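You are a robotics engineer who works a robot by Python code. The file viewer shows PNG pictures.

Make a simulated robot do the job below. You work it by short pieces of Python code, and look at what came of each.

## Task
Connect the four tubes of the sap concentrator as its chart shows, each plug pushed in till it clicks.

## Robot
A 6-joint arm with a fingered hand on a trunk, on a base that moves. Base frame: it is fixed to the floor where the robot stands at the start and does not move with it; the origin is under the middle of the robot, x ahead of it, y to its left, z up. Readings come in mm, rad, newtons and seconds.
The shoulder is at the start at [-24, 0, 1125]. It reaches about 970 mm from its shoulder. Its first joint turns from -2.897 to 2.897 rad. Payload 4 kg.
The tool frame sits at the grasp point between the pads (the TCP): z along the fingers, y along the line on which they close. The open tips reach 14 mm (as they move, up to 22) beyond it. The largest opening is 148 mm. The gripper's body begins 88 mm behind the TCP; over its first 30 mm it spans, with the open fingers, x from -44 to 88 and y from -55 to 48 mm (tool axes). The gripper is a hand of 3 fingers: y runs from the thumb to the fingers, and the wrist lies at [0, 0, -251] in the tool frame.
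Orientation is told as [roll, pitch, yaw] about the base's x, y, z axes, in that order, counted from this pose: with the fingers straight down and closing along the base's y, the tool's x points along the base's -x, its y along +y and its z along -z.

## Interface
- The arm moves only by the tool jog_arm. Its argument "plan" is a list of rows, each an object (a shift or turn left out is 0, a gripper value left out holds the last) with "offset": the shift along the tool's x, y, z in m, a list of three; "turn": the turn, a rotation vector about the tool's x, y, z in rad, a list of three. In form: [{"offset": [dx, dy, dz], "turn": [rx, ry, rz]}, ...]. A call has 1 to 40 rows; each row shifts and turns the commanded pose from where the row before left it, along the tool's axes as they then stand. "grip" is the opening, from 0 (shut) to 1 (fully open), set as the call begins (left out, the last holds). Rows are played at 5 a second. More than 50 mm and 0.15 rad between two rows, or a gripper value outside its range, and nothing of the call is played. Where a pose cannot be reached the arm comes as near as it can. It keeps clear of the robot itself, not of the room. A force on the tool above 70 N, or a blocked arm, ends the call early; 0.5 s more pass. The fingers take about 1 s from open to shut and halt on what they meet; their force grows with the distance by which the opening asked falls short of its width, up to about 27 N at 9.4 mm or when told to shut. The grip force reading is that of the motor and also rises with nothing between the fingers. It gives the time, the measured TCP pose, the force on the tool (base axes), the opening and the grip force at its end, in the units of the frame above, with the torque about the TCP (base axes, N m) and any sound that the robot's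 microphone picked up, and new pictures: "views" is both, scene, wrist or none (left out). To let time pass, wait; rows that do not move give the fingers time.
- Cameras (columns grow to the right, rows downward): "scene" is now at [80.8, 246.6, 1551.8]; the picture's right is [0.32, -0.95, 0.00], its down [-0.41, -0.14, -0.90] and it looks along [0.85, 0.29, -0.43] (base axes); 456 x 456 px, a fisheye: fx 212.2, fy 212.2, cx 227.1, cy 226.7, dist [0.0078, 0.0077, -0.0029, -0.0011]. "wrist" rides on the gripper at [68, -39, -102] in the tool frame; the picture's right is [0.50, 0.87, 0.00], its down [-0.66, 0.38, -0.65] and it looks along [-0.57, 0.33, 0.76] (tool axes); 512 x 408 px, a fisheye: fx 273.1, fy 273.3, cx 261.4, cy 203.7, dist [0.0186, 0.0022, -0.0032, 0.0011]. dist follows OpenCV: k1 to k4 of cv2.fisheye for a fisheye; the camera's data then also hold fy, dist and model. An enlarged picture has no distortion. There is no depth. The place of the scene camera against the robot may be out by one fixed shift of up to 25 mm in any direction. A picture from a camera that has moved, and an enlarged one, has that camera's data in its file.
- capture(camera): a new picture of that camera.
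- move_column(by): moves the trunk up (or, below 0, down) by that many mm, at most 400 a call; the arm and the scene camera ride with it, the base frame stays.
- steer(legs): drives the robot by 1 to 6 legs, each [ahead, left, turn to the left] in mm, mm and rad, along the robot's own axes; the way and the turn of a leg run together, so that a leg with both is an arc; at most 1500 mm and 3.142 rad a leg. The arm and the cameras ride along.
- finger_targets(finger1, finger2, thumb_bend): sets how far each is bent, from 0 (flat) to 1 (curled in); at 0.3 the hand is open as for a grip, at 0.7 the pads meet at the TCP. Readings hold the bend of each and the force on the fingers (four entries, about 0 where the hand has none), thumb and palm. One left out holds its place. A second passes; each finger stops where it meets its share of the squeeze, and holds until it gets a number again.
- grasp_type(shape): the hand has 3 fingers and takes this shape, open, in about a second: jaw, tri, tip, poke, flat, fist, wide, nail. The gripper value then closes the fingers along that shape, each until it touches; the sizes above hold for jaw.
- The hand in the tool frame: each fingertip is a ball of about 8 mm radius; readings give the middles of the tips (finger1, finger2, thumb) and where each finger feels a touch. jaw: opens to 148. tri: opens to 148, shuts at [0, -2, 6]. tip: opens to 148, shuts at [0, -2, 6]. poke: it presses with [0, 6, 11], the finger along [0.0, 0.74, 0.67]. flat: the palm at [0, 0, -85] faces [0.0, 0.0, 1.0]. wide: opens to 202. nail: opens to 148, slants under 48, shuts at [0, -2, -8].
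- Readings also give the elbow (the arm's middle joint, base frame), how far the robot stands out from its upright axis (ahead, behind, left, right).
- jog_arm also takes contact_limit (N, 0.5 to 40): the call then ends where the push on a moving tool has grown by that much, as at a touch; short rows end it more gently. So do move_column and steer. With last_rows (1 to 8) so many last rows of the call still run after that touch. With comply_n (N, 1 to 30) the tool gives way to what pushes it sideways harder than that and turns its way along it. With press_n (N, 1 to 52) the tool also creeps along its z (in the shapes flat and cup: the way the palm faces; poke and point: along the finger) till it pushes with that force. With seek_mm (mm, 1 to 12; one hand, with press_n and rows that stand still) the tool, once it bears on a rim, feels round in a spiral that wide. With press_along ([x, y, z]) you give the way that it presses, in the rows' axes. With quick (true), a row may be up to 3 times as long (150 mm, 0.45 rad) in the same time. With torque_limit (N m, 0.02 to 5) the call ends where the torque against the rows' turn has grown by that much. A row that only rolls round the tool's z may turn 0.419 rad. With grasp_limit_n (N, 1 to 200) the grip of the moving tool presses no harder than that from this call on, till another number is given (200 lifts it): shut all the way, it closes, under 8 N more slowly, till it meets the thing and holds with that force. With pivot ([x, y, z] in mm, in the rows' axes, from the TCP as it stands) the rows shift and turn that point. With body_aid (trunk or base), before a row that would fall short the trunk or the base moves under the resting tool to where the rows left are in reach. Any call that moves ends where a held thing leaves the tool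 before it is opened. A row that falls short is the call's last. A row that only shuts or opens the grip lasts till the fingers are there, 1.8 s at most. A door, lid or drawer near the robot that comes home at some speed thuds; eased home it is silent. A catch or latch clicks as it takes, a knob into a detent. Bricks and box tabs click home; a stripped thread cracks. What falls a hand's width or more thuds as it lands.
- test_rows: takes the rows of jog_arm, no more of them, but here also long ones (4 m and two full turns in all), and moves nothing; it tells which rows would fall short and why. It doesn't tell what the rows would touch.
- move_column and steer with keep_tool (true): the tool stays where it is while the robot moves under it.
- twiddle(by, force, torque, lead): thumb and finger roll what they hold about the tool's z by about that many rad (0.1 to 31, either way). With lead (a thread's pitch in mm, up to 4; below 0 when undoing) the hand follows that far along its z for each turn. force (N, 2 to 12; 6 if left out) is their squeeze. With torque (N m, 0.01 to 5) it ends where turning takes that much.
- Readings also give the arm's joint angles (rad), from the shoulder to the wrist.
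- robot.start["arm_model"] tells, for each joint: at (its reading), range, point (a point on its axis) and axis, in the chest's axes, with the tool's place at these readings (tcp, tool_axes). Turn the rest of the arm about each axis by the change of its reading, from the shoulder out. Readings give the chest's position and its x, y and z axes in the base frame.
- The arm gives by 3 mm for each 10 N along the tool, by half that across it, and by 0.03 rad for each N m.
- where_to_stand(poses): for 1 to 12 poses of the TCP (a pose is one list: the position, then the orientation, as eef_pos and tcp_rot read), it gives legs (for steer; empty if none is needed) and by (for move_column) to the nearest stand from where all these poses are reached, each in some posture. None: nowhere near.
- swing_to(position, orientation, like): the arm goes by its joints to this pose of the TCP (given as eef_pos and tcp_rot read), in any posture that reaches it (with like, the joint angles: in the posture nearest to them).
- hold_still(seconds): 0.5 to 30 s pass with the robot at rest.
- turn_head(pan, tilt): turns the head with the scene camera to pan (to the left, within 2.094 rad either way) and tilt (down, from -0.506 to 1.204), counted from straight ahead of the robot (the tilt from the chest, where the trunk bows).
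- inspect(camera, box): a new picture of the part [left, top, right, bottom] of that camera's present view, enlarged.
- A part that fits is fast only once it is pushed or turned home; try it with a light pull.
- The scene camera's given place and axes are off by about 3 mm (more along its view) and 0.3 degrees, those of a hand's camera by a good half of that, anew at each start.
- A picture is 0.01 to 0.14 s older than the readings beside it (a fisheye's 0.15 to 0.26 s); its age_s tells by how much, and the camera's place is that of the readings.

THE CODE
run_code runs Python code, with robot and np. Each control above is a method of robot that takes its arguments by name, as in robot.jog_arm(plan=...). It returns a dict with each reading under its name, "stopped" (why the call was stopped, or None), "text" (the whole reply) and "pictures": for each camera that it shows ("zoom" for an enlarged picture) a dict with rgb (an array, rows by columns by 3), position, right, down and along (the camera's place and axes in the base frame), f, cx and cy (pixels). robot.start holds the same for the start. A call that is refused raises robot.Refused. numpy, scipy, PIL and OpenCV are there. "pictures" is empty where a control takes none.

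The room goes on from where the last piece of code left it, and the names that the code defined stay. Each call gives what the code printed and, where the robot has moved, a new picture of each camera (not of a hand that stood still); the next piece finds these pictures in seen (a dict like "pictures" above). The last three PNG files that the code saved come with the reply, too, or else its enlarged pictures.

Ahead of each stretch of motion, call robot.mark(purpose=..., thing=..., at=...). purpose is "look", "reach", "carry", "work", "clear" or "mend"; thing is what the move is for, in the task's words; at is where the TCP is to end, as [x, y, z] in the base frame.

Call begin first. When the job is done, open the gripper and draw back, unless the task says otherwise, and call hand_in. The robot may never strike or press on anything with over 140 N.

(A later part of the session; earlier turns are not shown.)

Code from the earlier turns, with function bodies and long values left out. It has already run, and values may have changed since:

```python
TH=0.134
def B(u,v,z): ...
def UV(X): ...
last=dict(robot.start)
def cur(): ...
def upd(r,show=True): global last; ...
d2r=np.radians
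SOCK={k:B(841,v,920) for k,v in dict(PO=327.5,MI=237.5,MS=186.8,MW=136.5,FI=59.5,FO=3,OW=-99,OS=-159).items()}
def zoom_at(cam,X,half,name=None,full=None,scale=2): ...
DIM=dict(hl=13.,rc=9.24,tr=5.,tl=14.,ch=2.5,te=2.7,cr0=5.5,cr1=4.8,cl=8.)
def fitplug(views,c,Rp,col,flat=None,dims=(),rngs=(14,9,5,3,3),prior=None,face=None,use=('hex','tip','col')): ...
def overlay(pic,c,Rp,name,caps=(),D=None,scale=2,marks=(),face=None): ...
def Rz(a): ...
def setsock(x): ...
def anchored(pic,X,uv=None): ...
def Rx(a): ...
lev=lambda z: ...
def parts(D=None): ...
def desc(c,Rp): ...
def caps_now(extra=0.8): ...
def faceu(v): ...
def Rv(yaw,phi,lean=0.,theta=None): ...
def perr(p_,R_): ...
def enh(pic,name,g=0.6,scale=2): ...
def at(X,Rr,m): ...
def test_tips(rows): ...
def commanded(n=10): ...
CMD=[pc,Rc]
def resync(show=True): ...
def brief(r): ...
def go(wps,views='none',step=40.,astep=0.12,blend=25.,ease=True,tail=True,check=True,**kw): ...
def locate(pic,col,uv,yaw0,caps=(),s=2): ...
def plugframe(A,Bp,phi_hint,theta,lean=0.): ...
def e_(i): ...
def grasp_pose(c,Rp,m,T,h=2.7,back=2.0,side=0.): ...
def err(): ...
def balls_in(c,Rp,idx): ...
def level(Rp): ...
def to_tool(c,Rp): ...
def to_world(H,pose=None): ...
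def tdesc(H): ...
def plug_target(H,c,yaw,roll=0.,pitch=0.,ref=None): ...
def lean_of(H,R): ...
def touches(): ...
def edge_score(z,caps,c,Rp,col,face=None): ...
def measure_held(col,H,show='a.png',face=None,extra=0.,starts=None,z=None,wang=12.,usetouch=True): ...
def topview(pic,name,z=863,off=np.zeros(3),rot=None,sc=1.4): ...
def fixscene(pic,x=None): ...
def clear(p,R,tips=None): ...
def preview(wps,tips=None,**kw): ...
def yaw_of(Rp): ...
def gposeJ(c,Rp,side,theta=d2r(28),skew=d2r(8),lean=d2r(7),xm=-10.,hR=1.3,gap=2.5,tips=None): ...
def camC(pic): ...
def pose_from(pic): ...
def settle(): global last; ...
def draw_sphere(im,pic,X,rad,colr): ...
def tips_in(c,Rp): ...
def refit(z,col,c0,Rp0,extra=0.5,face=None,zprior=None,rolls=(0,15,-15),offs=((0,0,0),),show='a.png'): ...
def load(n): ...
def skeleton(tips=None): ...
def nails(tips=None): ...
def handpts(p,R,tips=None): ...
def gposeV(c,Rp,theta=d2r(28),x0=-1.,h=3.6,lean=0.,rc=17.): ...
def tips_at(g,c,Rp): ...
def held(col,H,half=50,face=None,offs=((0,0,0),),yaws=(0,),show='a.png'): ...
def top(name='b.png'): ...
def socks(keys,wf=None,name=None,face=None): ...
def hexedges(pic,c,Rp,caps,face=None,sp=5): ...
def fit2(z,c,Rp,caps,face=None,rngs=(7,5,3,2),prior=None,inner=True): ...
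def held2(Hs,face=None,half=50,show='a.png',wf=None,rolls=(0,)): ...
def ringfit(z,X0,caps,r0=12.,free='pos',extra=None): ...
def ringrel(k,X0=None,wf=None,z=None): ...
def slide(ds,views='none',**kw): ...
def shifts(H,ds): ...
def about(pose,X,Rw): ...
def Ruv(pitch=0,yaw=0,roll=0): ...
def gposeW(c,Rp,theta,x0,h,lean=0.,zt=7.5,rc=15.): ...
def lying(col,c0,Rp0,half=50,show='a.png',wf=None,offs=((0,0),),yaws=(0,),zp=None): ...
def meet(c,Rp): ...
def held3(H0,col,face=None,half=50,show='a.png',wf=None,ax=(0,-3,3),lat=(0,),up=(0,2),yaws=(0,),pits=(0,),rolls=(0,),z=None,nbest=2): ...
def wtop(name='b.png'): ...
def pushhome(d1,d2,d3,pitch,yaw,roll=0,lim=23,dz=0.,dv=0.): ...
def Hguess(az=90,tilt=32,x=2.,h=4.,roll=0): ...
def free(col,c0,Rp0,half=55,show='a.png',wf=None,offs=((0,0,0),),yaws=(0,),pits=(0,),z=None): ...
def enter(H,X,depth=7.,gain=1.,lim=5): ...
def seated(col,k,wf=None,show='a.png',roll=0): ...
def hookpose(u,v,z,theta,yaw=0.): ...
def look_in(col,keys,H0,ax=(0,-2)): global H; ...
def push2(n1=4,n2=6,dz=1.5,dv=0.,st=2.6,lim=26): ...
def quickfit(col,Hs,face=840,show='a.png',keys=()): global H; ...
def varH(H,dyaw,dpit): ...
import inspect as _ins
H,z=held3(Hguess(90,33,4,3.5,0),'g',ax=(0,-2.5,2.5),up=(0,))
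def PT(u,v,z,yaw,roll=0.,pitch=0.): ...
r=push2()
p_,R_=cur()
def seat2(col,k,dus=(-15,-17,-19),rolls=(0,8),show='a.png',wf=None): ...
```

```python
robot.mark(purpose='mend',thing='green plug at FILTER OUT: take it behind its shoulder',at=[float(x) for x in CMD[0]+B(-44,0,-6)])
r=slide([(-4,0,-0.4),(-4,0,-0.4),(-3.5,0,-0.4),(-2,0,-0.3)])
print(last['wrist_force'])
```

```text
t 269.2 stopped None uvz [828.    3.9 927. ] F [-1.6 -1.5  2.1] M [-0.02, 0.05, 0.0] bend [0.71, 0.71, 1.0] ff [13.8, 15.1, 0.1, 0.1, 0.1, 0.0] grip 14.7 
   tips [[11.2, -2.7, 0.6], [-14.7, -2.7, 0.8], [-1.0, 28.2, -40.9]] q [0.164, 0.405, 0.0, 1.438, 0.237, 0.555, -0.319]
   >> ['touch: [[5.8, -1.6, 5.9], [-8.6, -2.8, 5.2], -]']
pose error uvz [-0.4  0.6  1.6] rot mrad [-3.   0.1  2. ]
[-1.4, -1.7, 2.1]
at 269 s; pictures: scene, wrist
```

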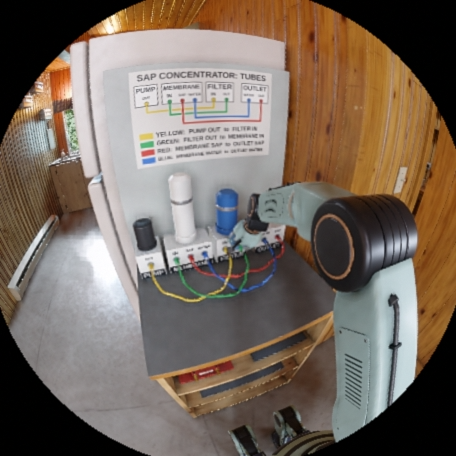

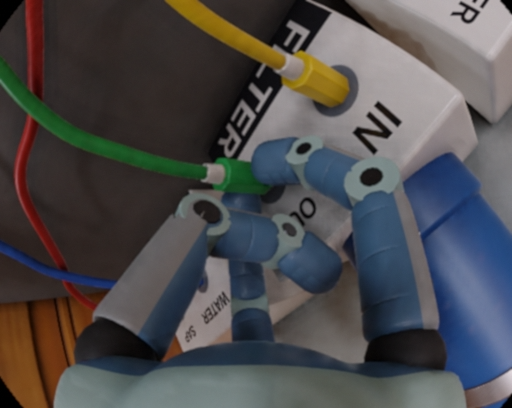

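```python
p_,R_=cur()
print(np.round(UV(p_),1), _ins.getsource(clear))
for du in (0,-3,-5):
  for tp in ([[13.2,7.3,6],[-13.2,7.0,6],[0,28.5,-39]],[[16.5,9.3,6],[-16.5,9,6],[0,28.5,-39]]):
    try: print(du,tp[0],clear(p_+B(du,0,0),R_,tp)[1])
    except Exception as e: print(e)
print('now',clear(p_,R_)[1])
```

```text
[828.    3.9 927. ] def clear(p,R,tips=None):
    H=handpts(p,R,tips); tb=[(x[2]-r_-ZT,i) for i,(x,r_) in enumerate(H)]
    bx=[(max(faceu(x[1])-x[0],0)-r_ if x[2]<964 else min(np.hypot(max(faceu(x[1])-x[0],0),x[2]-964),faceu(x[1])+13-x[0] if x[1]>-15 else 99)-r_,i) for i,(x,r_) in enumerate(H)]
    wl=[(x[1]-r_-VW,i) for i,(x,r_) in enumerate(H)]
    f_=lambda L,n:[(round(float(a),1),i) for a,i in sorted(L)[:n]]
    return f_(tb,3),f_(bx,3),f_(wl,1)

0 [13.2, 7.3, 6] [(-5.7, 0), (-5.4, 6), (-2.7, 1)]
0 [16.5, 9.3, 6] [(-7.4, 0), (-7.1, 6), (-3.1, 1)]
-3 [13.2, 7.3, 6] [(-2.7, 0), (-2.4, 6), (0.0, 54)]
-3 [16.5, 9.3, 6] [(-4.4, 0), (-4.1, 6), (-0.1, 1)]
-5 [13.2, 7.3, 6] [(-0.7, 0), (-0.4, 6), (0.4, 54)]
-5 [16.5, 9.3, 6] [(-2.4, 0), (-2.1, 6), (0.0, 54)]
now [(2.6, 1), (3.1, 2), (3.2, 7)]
at 269 s; pictures: none, as the robot has not moved
```

```python
r=slide([(-2.2,0,-0.2),(-1.8,0,-0.1)])
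r=upd(robot.finger_targets(finger1=0.665,finger2=0.665),False); brief(r)
cS,RS=seat2('g','FO',dus=(-17,-19,-21))
```

```text
t 270.0 stopped None uvz [826.3   3.8 926.1] F [ 2.1 -1.1  1.2] M [0.0, 0.04, 0.02] bend [0.71, 0.7, 1.0] ff [13.2, 14.9, 0.0, 0.1, 0.1, 0.0] grip 13.0 
   tips [[9.8, 1.0, 0.6], [-14.7, -1.3, 1.7], [-1.0, 28.2, -40.9]] q [0.164, 0.398, 0.0, 1.452, 0.241, 0.546, -0.323]
   >> ['touch: [[5.6, 0.7, 6.7], [-9.1, -0.3, 4.5], -]']
pose error uvz [1.9 0.6 1. ] rot mrad [-7.  -3.9 -0.1]
t 271.3 stopped None uvz [823.9   5.9 927.3] F [-2.6  1.2  2.2] M [0.03, -0.04, 0.0] bend [0.69, 0.65, 1.0] ff [4.0, 1.3, 0.0, 0.0, 0.0, 0.0] grip 2.4 
   tips [[9.4, 5.5, 4.1], [-17.5, 5.1, 4.8], [0.5, 27.7, -39.0]] q [0.164, 0.393, 0.0, 1.459, 0.244, 0.545, -0.326]
   >> ['mean force: [-0.86, -0.06, 1.02]', 'touch: [[3.4, 5.1, 6.9], [-11.6, 3.6, 7.3], -]']
g uvz [823.    3.4 919. ] yaw -0.2 pitch 3.1 roll 4.8 (179.8, 229, 0.25)
g uvz [823.    3.4 919. ] yaw -0.2 pitch 3.1 roll 4.8 (178.8, 229, 0.25)
ring None tips [array([ 7.4, 12.8,  6.4]), array([  7.7, -14. ,   5.2])]
at 271 s; pictures: scene, wrist, a.png
```

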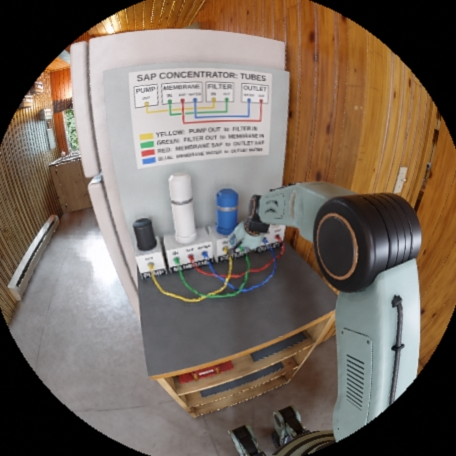

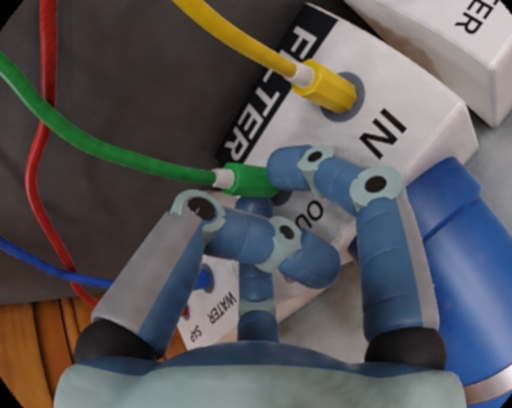

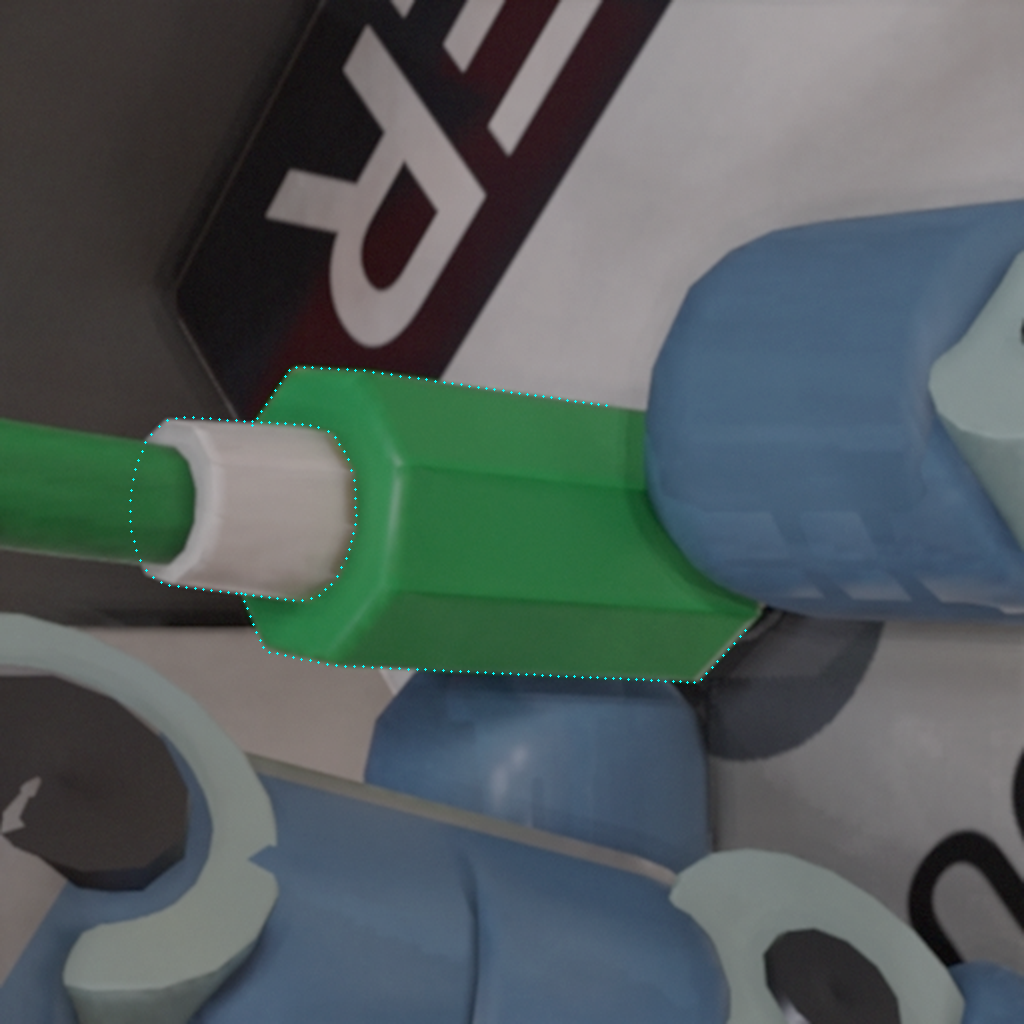

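```python
r=slide([(-2.5,0,0)])
r=upd(robot.finger_targets(finger1=0.64,finger2=0.64),False); brief(r)
cS,RS=seat2('g','FO',dus=(-17,-19,-21))
p_,R_=cur(); print(np.round(UV(p_),1),np.round(UV(CMD[0]),1),clear(p_,R_)[1])
```

```text
t 272.2 stopped stopped in row 1: the held thing left the tool; the commanded pose is now the measured one uvz [821.3   3.7 925.1] F [-0.2 -0.2  0.7] M [0.05, 0.0, -0.03] bend [0.66, 0.65, 0.99] ff [0.0, 0.1, 0.1, 0.0, 0.0, 0.0] grip 0.1 
   tips [[16.4, 6.9, 3.6], [-18.3, 4.8, 4.3], [-0.6, 28.0, -37.6]] q [0.168, 0.391, 0.0, 1.464, 0.248, 0.543, -0.33]
   >> ['stopped in row 1: the held thing left the tool; the commanded pose is now the measured one']
commanded vs tracked [0.4 0.  0.1] [-5.4 -1.9  0.7] fit 0.41
pose error uvz [-1.1  0.4 -0.1] rot mrad [ 2.4  1.9 -0.8]
t 273.3 stopped None uvz [819.8   3.8 924.3] F [-8.8 -0.5  0.4] M [-0.03, 0.01, -0.03] bend [0.63, 0.64, 1.0] ff [3.4, 5.1, 0.1, 0.0, 0.0, 0.0] grip 4.5 
   tips [[17.4, 9.9, 5.7], [-17.0, 10.1, 5.8], [-0.6, 28.0, -37.6]] q [0.168, 0.387, 0.0, 1.471, 0.248, 0.543, -0.33]
   >> ['mean force: [-3.87, -0.62, 0.2]', 'touch: [[20.6, 16.7, 10.8], [-18.9, 16.1, 10.9], -]']
g uvz [823.    4.3 917.5] yaw 0.2 pitch 3.4 roll 4.9 (208.2, 267, 0.29)
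g uvz [823.    4.3 917.5] yaw 0.2 pitch 3.4 roll 4.9 (208.2, 267, 0.29)
ring (array([840.4,   4.3, 918.8]), (32, 0.14), 'rel', array([-17.4,   0.1,  -1.3])) tips [array([ 8.1, 19.1,  7. ]), array([  8.3, -15.3,   6.5])]
[819.7   6.1 923.8] [822.4   3.3 925.2] [(0.5, 6), (0.6, 0), (0.9, 57)]
at 273 s; pictures: scene, wrist, a.png
```

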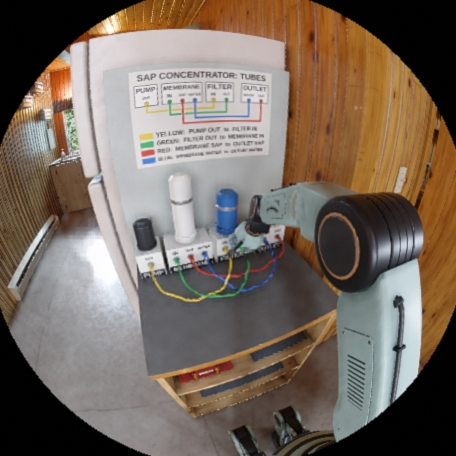

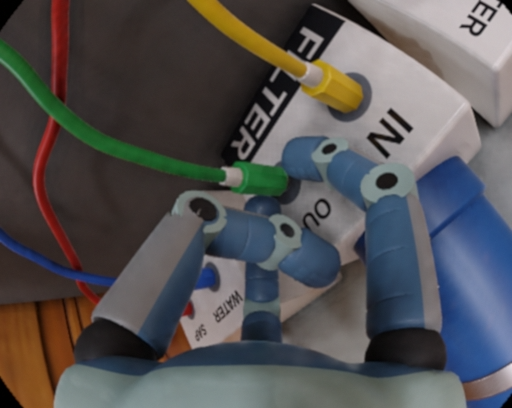

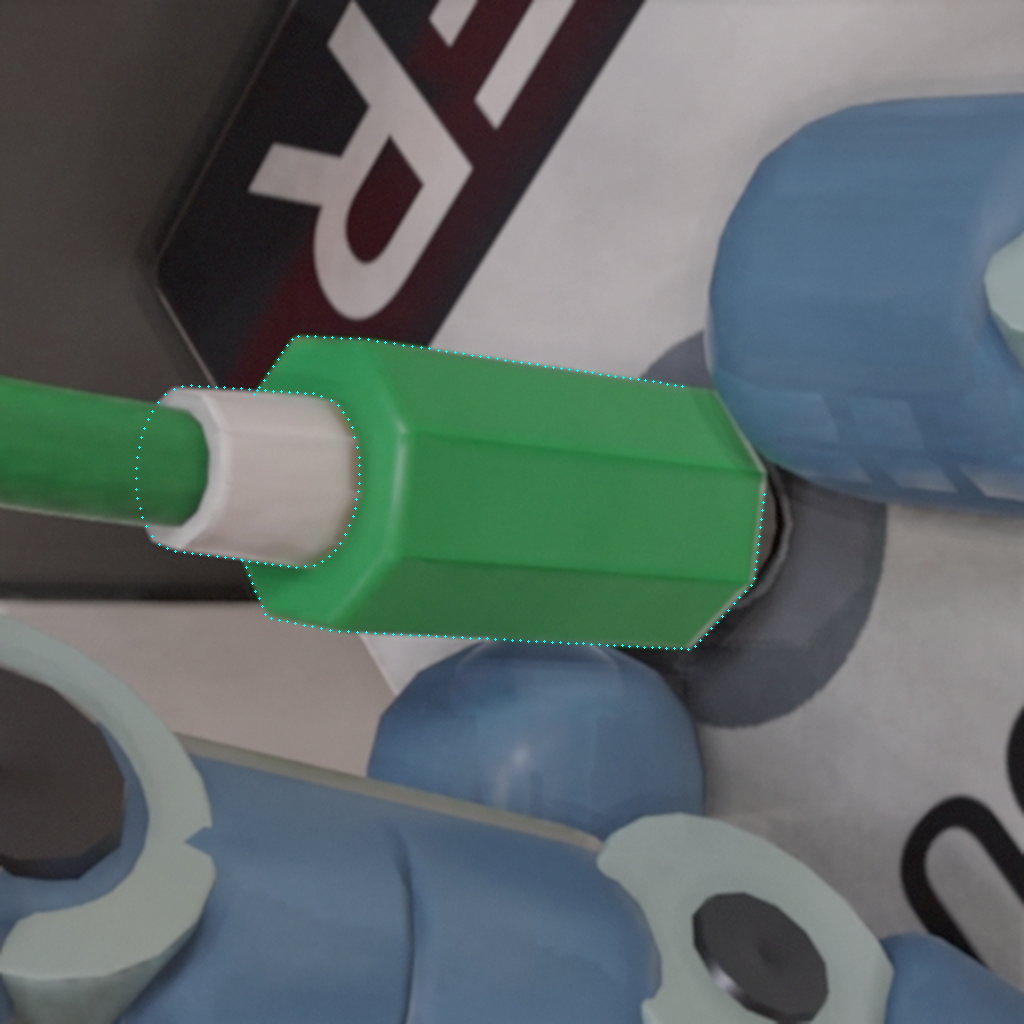

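```python
X=B(840.5,3.1,920.1); R_=CMD[1]
tgt=X+B(-35.8,0.5,-0.3)-R_@np.array([0,7.5,6.])
print(np.round(UV(tgt),1))
robot.mark(purpose='reach',thing='green plug at FILTER OUT, behind its shoulder',at=[float(x) for x in tgt])
r=go([(tgt+B(-0.8,0,-0.3),R_)],step=9)
cS,RS=seat2('g','FO',dus=(-17,-19)); m=meet(cS,RS)
```

```text
[795.2   3.6 920.9]
t 274.5 stopped stopped in row 4: the held thing left the tool; the commanded pose is now the measured one uvz [807.    4.2 923.4] F [-0.5 -0.3  0. ] M [-0.04, 0.0, 0.04] bend [0.64, 0.64, 1.0] ff [0.1, 0.2, 0.1, 0.0, 0.0, 0.0] grip 0.2 
   tips [[16.2, 9.6, 6.1], [-16.6, 8.2, 5.9], [-0.6, 28.0, -37.6]] q [0.169, 0.358, 0.0, 1.529, 0.264, 0.513, -0.351]
   >> ['stopped in row 4: the held thing left the tool; the commanded pose is now the measured one']
commanded vs tracked [14.4  0.4  3.1] [-0.1 -0.4  0.2] fit 0.59
pose error uvz [-1.7  0.2 -0.3] rot mrad [1.5 1.4 0.1]
g uvz [823.    3.7 919. ] yaw 0.4 pitch 3.1 roll 7.9 (161.2, 210, 0.32)
g uvz [823.    3.7 919. ] yaw 0.4 pitch 3.1 roll 7.9 (161.2, 210, 0.32)
ring (array([839.9,   3.9, 920.5]), (38, 0.12), 'rel', array([-16.8,  -0.2,  -1.5])) tips [array([-3. , 18.7,  5. ]), array([ -4.4, -14.1,   4. ])]
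tips [array([-3. , 18.7,  5. ]), array([ -4.4, -14.1,   4. ])] meet [-4.9  2.5  3.8] [(52.7, 56), (53.8, 55), (55.0, 6)]
at 274 s; pictures: scene, wrist, a.png
```

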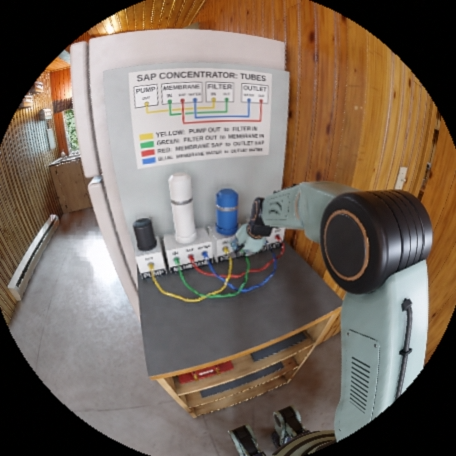

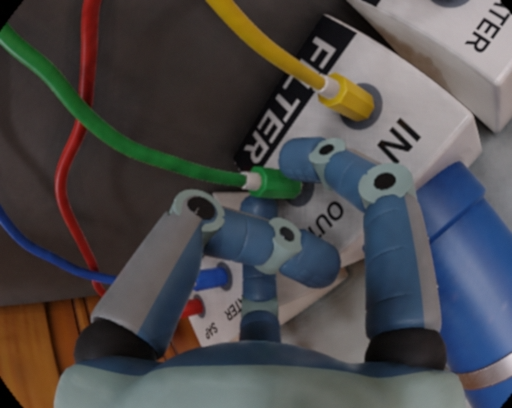

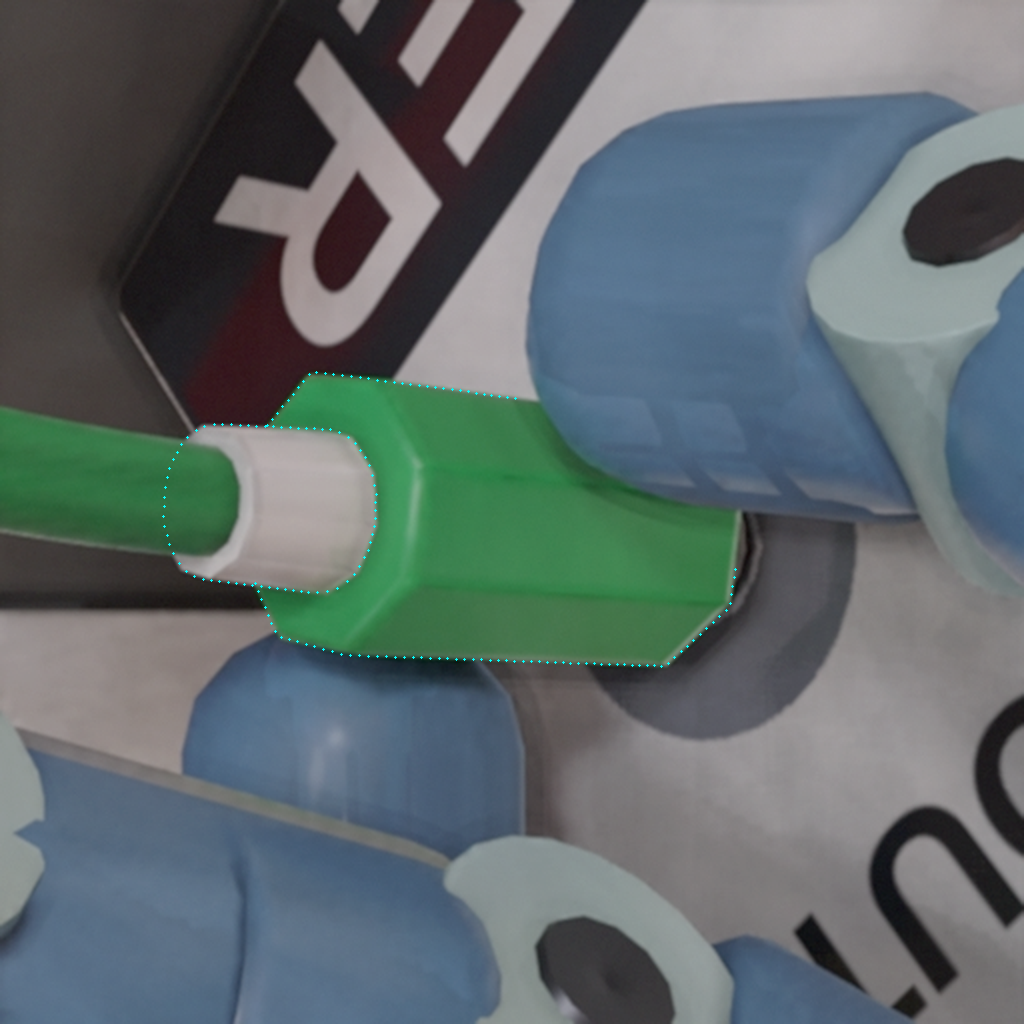

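```python
d=np.array([-18.5,0.7,1.3])-m
print(d)
r=slide([tuple(d*0.55),tuple(d*0.33),tuple(d*0.12)])
cS,RS=seat2('g','FO',dus=(-17,-19)); m=meet(cS,RS)
```

```text
[-13.65  -1.83  -2.46]
t 275.3 stopped None uvz [795.6   2.1 922.4] F [0.  0.3 0.8] M [0.03, -0.02, -0.02] bend [0.64, 0.64, 1.0] ff [0.0, 0.1, 0.0, 0.0, 0.0, 0.1] grip 0.0 
   tips [[16.2, 9.6, 6.1], [-17.4, 10.0, 6.7], [-0.6, 28.0, -37.6]] q [0.18, 0.328, 0.0, 1.585, 0.291, 0.49, -0.384]
pose error uvz [ 0.5 -0.   1.2] rot mrad [ 2.5  0.4 -1. ]
g uvz [824.2   1.8 916.4] yaw 0.9 pitch 4.3 roll 7.3 (98.4, 126, 0.4)
g uvz [824.2   1.8 916.4] yaw 1.0 pitch 4.3 roll 7.3 (97.4, 126, 0.4)
ring (array([839.1,   3. , 919. ]), (28, 0.15), 'rel', array([-14.9,  -1.2,  -2.5])) tips [array([-16.8,  17.3,   5.3]), array([-16.7, -16.3,   4.6])]
tips [array([-16.8,  17.3,   5.3]), array([-16.7, -16.3,   4.6])] meet [-18.9   1.1   4.1] [(50.8, 56), (51.5, 55), (53.0, 6)]
at 275 s; pictures: scene, wrist, a.png
```

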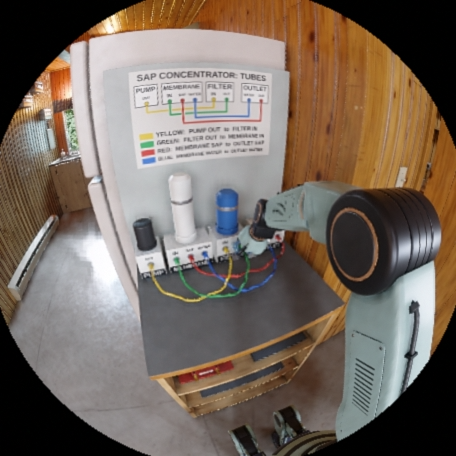

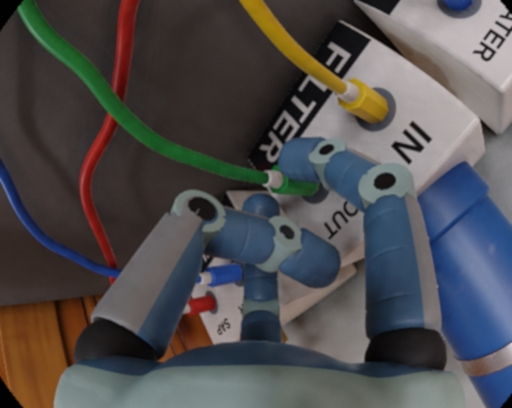

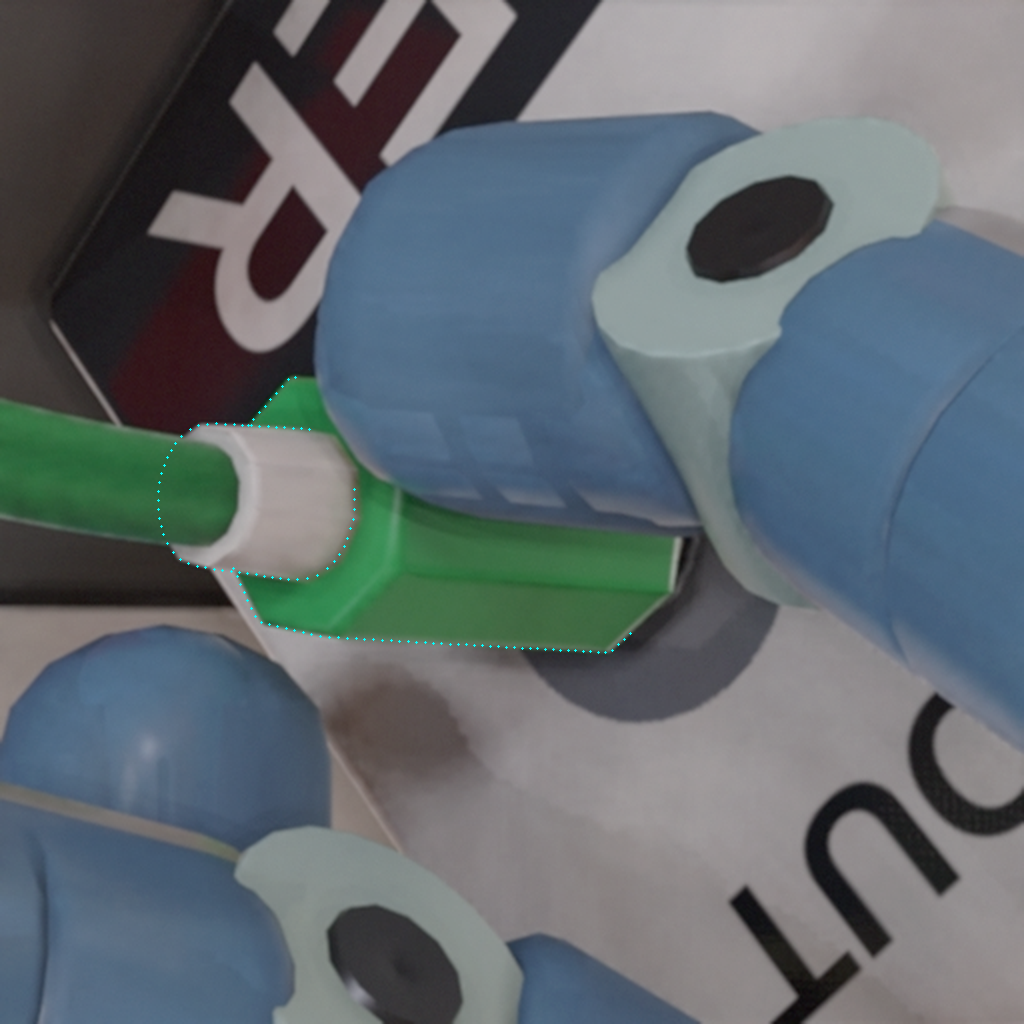

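```python
r=slide([(-1.5,0.4,-1.8)])
r=upd(robot.finger_targets(finger1=0.75,finger2=0.75),False); brief(r)
cS,RS=seat2('g','FO',dus=(-17,-19)); m=meet(cS,RS)
```

```text
t 275.9 stopped None uvz [792.6   2.1 919.3] F [-0.4 -0.3 -0.4] M [0.0, -0.01, -0.03] bend [0.64, 0.64, 1.0] ff [0.1, 0.1, 0.1, 0.1, 0.1, 0.0] grip 0.0 
   tips [[16.2, 9.6, 6.1], [-17.4, 10.0, 6.7], [-0.6, 28.0, -37.6]] q [0.178, 0.326, 0.0, 1.595, 0.293, 0.482, -0.387]
pose error uvz [-1.  -0.4 -0.1] rot mrad [ 1.5  1.4 -0.9]
t 277.1 stopped None uvz [794.9   2.  920.1] F [2.9 0.4 2.9] M [0.02, -0.02, 0.02] bend [0.7, 0.69, 1.0] ff [6.1, 5.7, 0.0, 0.0, 0.0, 0.0] grip 5.6 
   tips [[8.8, 3.4, 4.1], [-9.9, 3.7, 4.9], [-0.2, 27.2, -41.1]] q [0.178, 0.326, 0.0, 1.592, 0.293, 0.482, -0.386]
   >> ['mean force: [2.11, 0.35, 1.03]', 'touch: [[4.1, 2.9, 5.7], [-4.0, 3.1, 5.0], -]']
g uvz [821.7   5.7 921.3] yaw 9.4 pitch 12.4 roll 2.4 (43.0, 44, 0.1)
g uvz [821.8   5.4 921.1] yaw 7.6 pitch 10.8 roll 2.7 (42.0, 44, 0.11)
ring None tips [array([-20.2,   9.2,  -2.9]), array([-22.5,  -9.4,  -3.7])]
tips [array([-20.2,   9.2,  -2.9]), array([-22.5,  -9.4,  -3.7])] meet [-17.2  -0.2  -2.5] [(47.2, 56), (48.0, 55), (49.6, 6)]
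at 277 s; pictures: scene, wrist, a.png
```

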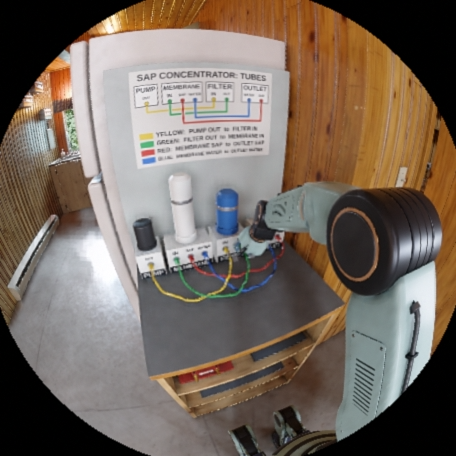

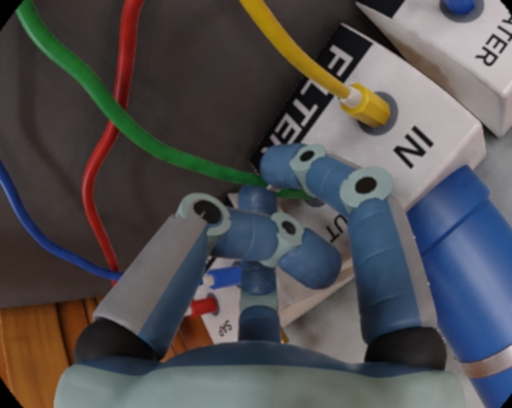

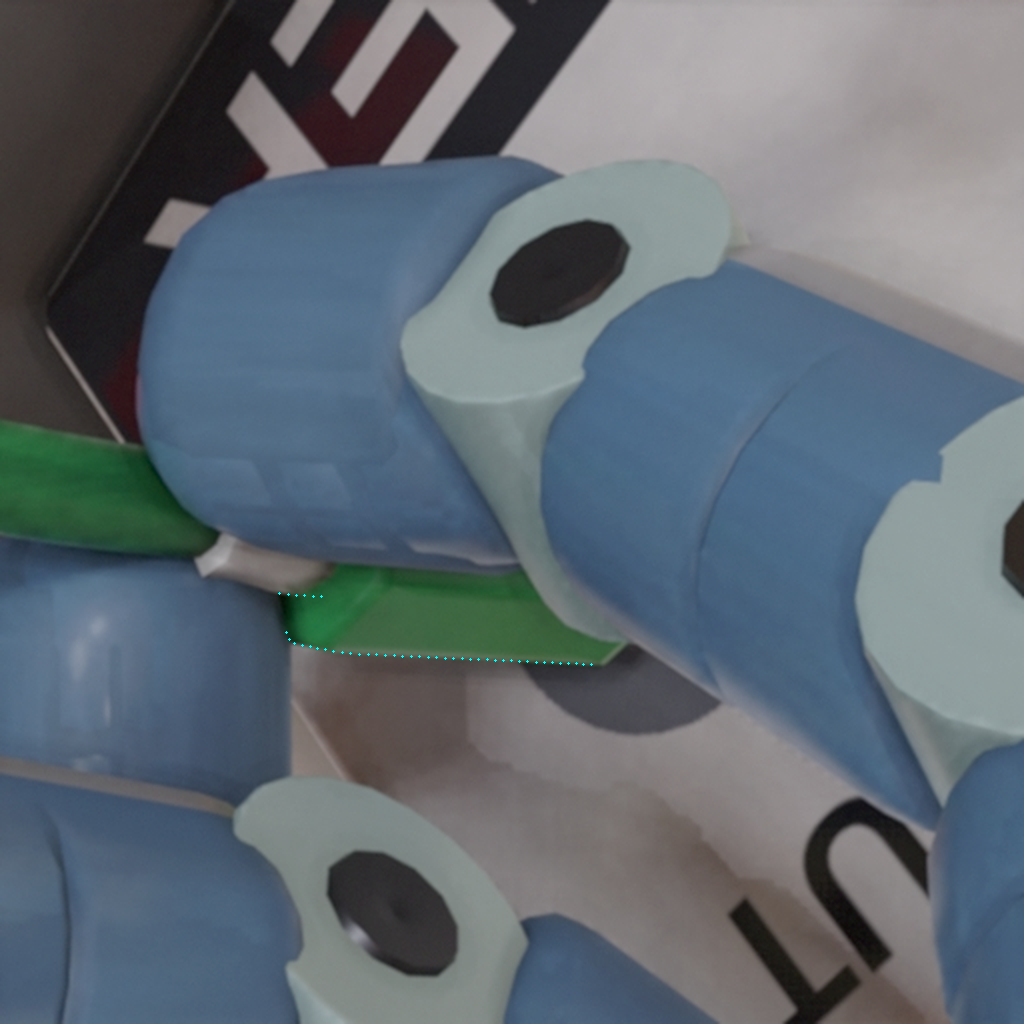

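```python
robot.mark(purpose='work',thing='green plug into FILTER OUT till it clicks',at=[float(x) for x in CMD[0]+B(16,0,3.7)])
r=slide([(2.6,0,0.5)]*4+[(2.6,0,0.35)]*5,contact_limit=28)
print('snap' in r['text']); print([l for l in r['text'].split('\n') if 'sound' in l or 'snap' in l or 'click' in l])
```

```text
t 279.4 stopped None uvz [812.    3.  925.2] F [-12.8  -0.5   0.9] M [-0.04, 0.07, -0.02] bend [0.72, 0.72, 1.0] ff [8.8, 9.8, 0.0, 0.0, 0.1, 0.1] grip 9.0 
   tips [[8.6, -6.9, 1.7], [-10.2, -6.8, 1.0], [0.5, 27.9, -40.9]] q [0.171, 0.374, 0.0, 1.497, 0.255, 0.536, -0.34]
   >> ['touch: [[4.3, -5.3, 2.1], [-4.3, -5.0, 3.4], -]', 'heard: snap']
pose error uvz [-5.   0.5  2. ] rot mrad [1.5 5.4 0.1]
True
['heard: snap']
at 279 s; pictures: scene, wrist
```

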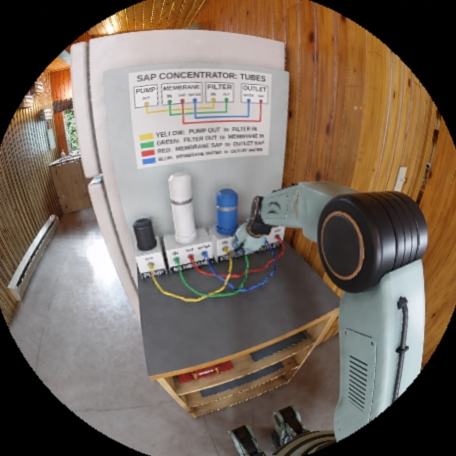

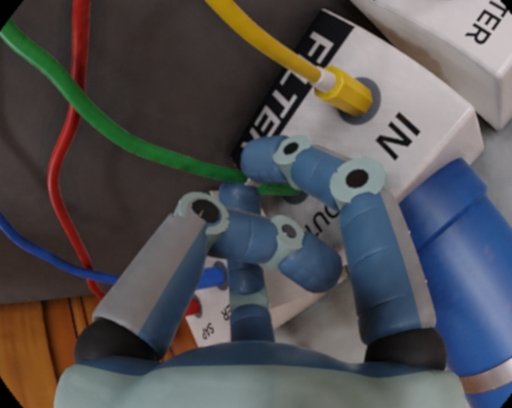

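```python
robot.mark(purpose='work',thing='green plug at FILTER OUT: light pull check',at=[float(x) for x in CMD[0]+B(-21,0,-2.4)])
r=slide([(-5,0,-0.6),(-6,0,-0.7),(-5,0,-0.6),(-3.5,0,-0.4),(-1.5,0,-0.1)])
```

```text
t 280.7 stopped None uvz [798.    3.  920.9] F [ 6.5 -0.2  2. ] M [0.0, -0.05, -0.01] bend [0.7, 0.69, 1.0] ff [5.4, 5.4, 0.1, 0.1, 0.1, 0.0] grip 5.5 
   tips [[8.6, 4.2, 4.7], [-10.2, 3.8, 5.1], [-0.5, 28.1, -38.2]] q [0.176, 0.333, 0.0, 1.576, 0.286, 0.487, -0.377]
   >> ['touch: [[3.9, 3.8, 5.8], [-4.1, 4.5, 5.6], -]']
pose error uvz [2.  0.4 0.1] rot mrad [-0.5 -0.6 -1. ]
at 281 s; pictures: scene, wrist
```

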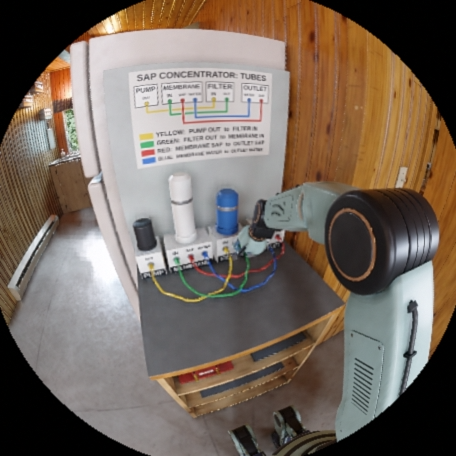

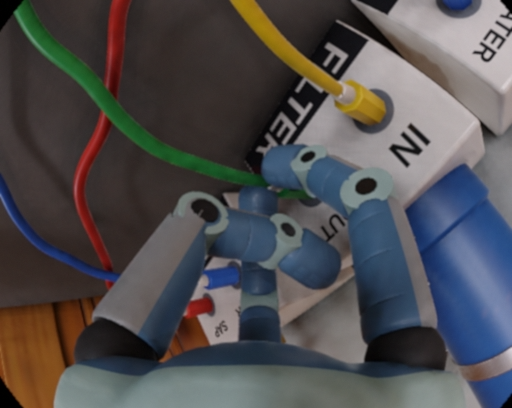

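```python
p0=CMD[0].copy(); Rk=CMD[1].copy()
wA=(p0+B(-10,0,7),Rk); wB=(p0+B(-26,0,36),Rk)
robot.mark(purpose='clear',thing='green tube at FILTER OUT',at=[float(x) for x in wB[0]])
r=upd(robot.finger_targets(finger1=0.615,finger2=0.615),False); brief(r)
r=go([wA,wB],step=14,blend=6)
if r['stopped']: r=go([wB],step=14)
seated('g','FO',roll=5)
```

```text
t 281.7 stopped None uvz [797.2   3.1 920.8] F [ 0.  -0.4  0.2] M [0.0, 0.0, 0.03] bend [0.61, 0.61, 1.0] ff [0.0, 0.0, 0.1, 0.1, 0.0, 0.0] grip 0.0 
   tips [[21.5, 12.0, 6.5], [-22.8, 11.3, 5.4], [-0.5, 28.1, -38.2]] q [0.176, 0.332, 0.0, 1.583, 0.286, 0.489, -0.379]
   >> ['mean force: [1.86, 0.23, 0.45]']
t 283.0 stopped None uvz [770.5   1.9 957.1] F [-0.9  0.8  0. ] M [-0.02, 0.01, 0.03] bend [0.61, 0.61, 1.0] ff [0.0, 0.0, 0.1, 0.0, 0.0, 0.0] grip 0.0 
   tips [[22.2, 13.3, 6.6], [-21.2, 11.7, 5.7], [-0.5, 28.1, -38.2]] q [0.188, 0.23, 0.0, 1.635, 0.278, 0.538, -0.374]
pose error uvz [ 0.5 -0.7  0.3] rot mrad [ 1.5  1.4 -0.9]
g uvz [829.3   0.2 917.6] yaw 0.7 pitch 2.4 roll 8.1 (83.9, 101, 0.43) | ring None
at 283 s; pictures: scene, wrist, a.png
```

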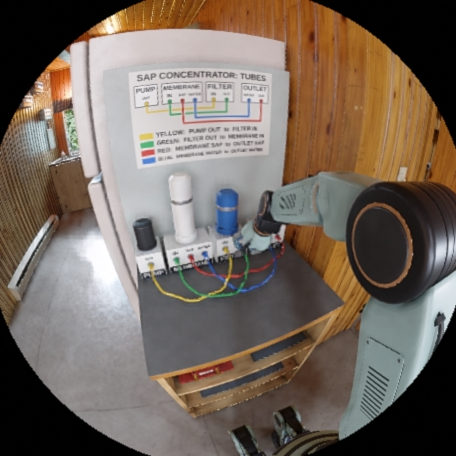

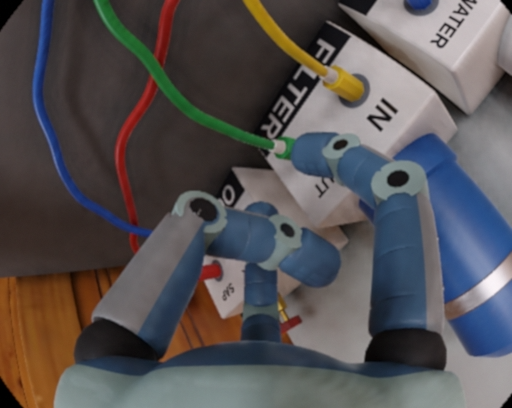

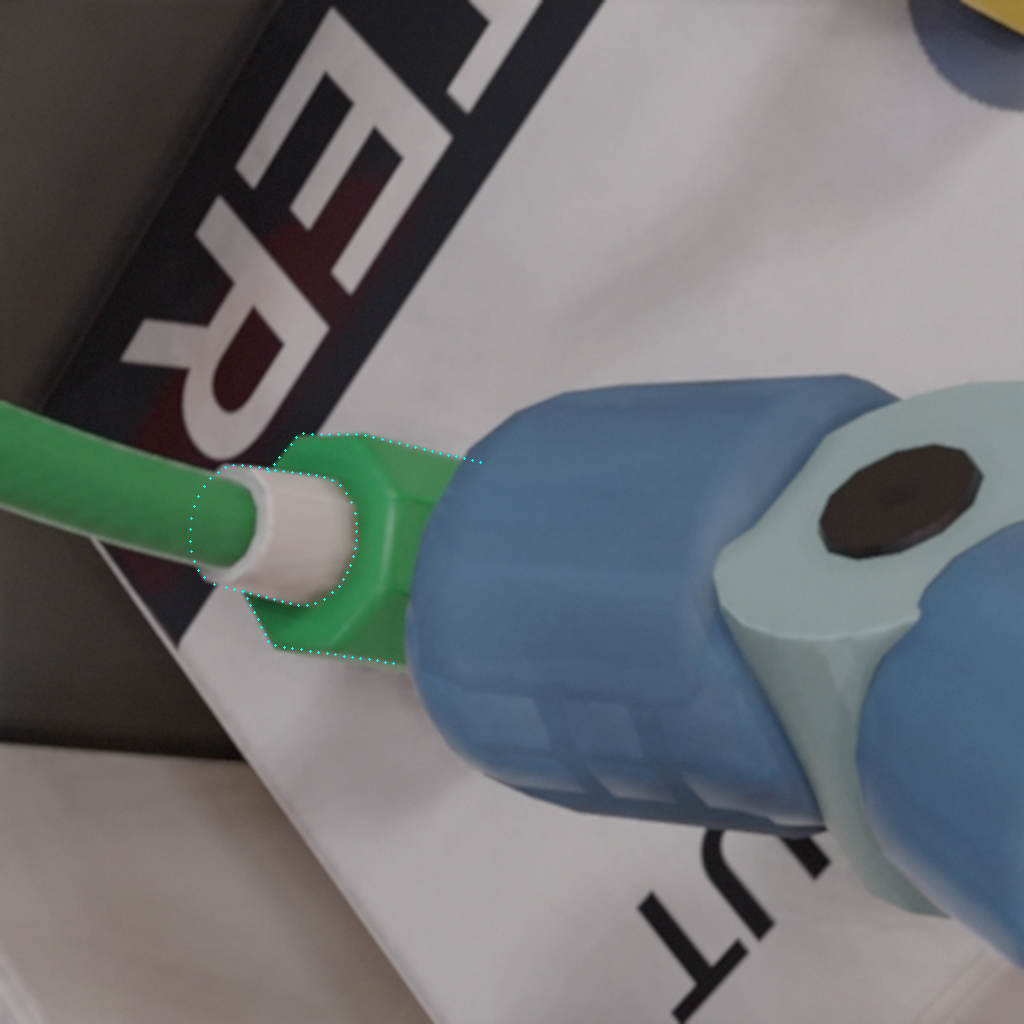

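```python
p0=CMD[0].copy(); Rk=CMD[1].copy()
ws=[(p0+B(-25,-3,52),Rk),(p0+B(-150,-70,85),Rk)]
preview(ws,step=38,blend=25)
robot.mark(purpose='clear',thing='sap concentrator',at=[float(x) for x in ws[-1][0]])
r=go(ws,step=38,blend=25,ease=False,grip=1.0)
from PIL import Image
za=robot.inspect(camera='scene',box=[130,215,300,320])['pictures']['zoom']; Image.fromarray(za['rgb']).save('a.png')
zb=robot.inspect(camera='scene',box=[122,60,282,180])['pictures']['zoom']; Image.fromarray(zb['rgb']).save('b.png')
```

```text
7 rows; table (105.7, 56) box (44.0, 52) wall [194.0, 189.6, 176.3] (125.0, 52) | end ([(172.9, 56), (173.6, 55), (174.9, 6)], [(44.0, 52), (49.0, 53), (88.5, 5)], [(125.0, 52)])
every row is in reach
t 284.9 stopped None uvz [ 619.5  -66.9 1042.6] F [-0.4  0.2  0.7] M [0.01, -0.01, 0.02] bend [0.3, 0.3, 0.31] ff [0.0, 0.1, 0.1, 0.0, 0.0, 0.0] grip 0.0 
   tips [[70.8, 40.9, 5.6], [-70.4, 40.8, 5.9], [0.2, -82.6, 6.3]] q [0.496, -0.143, 0.0, 1.92, 0.529, 0.74, -0.777]
pose error uvz [-0.4  0.6  0.8] rot mrad [ 1.5  1.4 -0.9]
at 285 s; pictures: scene, wrist, a.png, b.png
```

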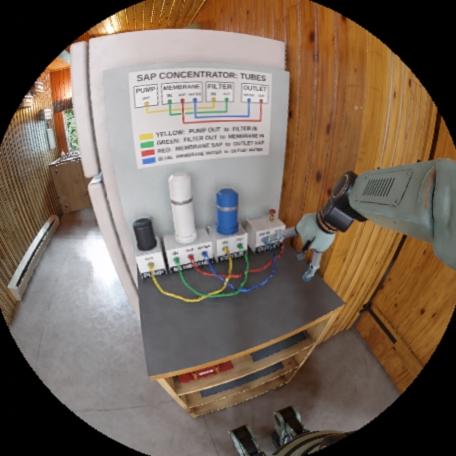

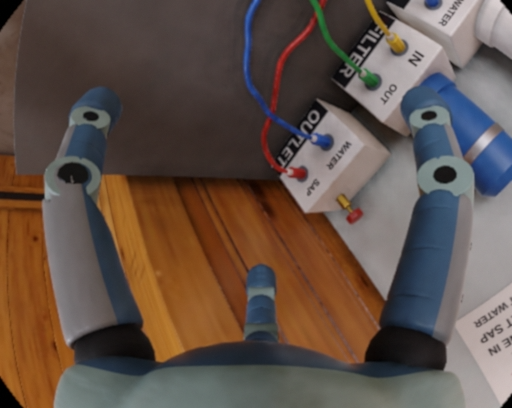

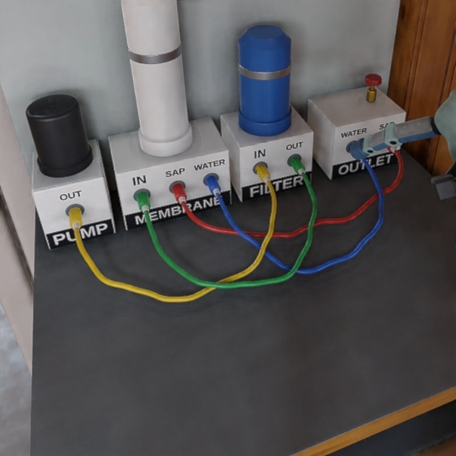

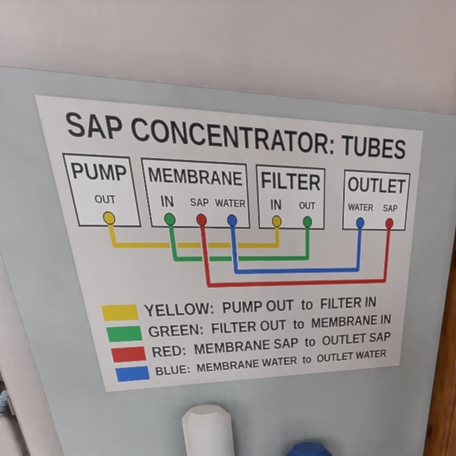

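```python
def grab(cam,box):
    return Image.fromarray(robot.inspect(camera=cam,box=box)['pictures']['zoom']['rgb'])
ims=[grab('wrist',[345,20,425,100]),grab('wrist',[270,115,350,195])]
W_=Image.new('RGB',(1400,700))
for i,im in enumerate(ims): W_.paste(im.resize((700,700),Image.LANCZOS),(700*i,0))
W_.save('a.png')
ims=[grab('scene',[138,240,186,288]),grab('scene',[178,235,226,283]),grab('scene',[212,230,260,278])]
W_=Image.new('RGB',(1500,500))
for i,im in enumerate(ims): W_.paste(im.resize((500,500),Image.LANCZOS),(500*i,0))
W_.save('b.png')
```

```text
at 285 s; pictures: a.png, b.png
```

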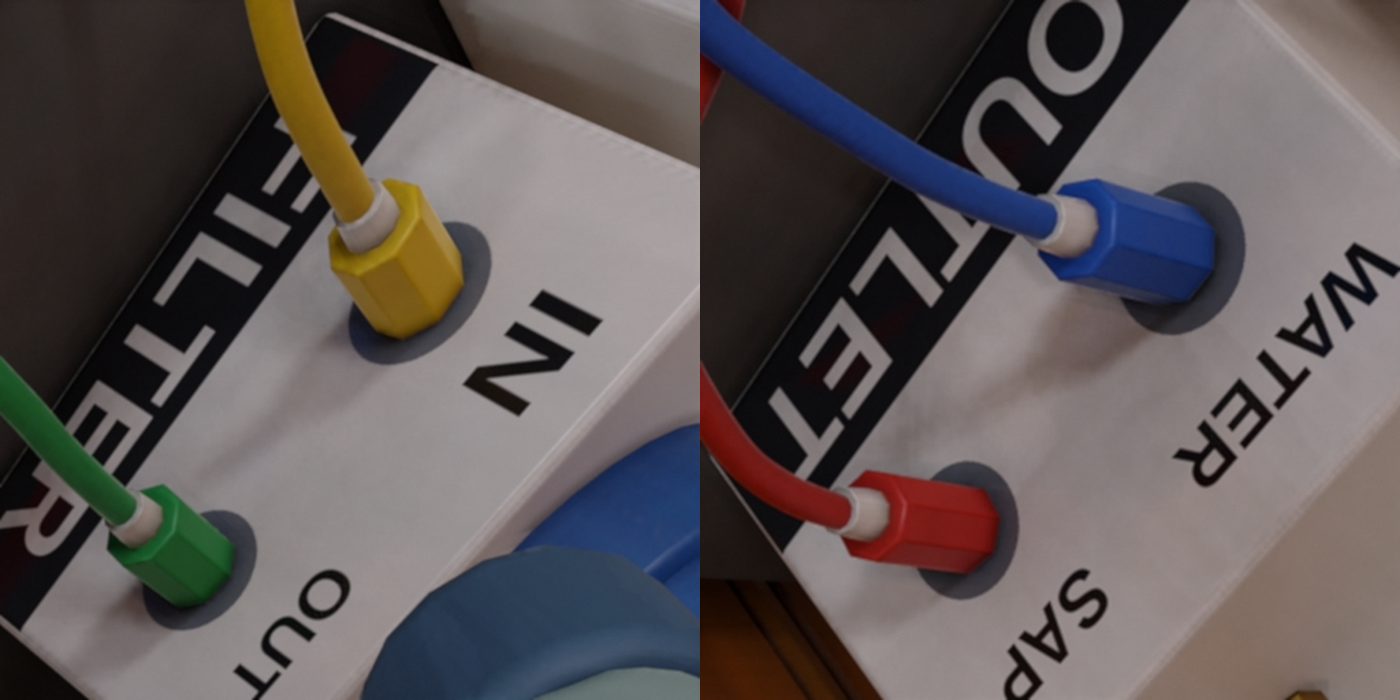

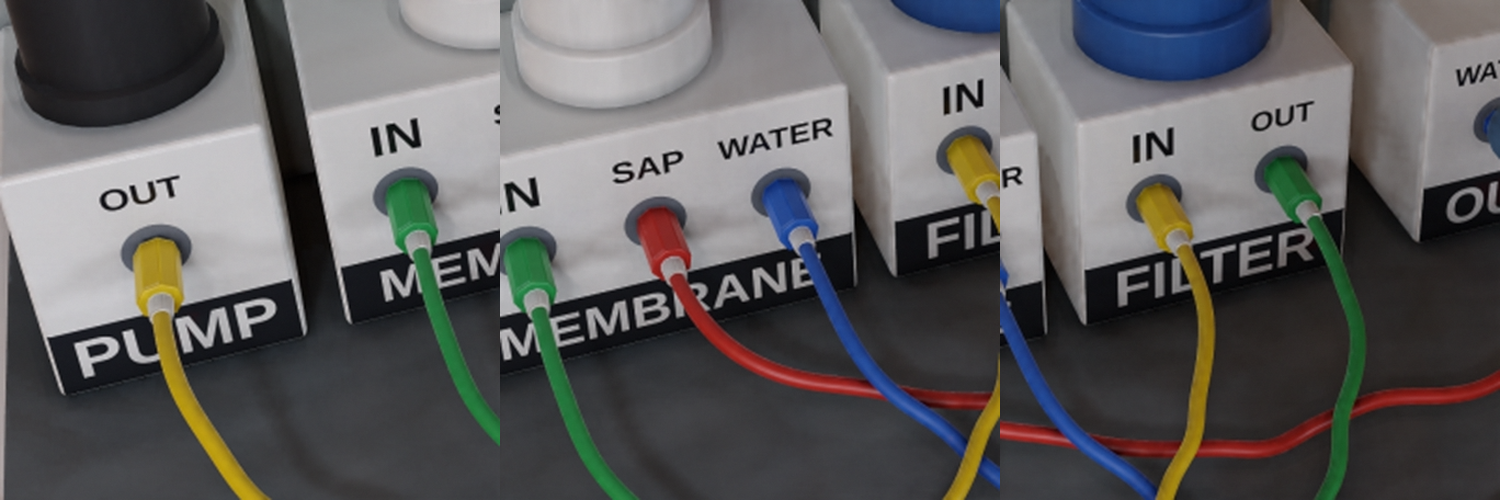

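Request:
hand_in()

```text
Handed in.
```

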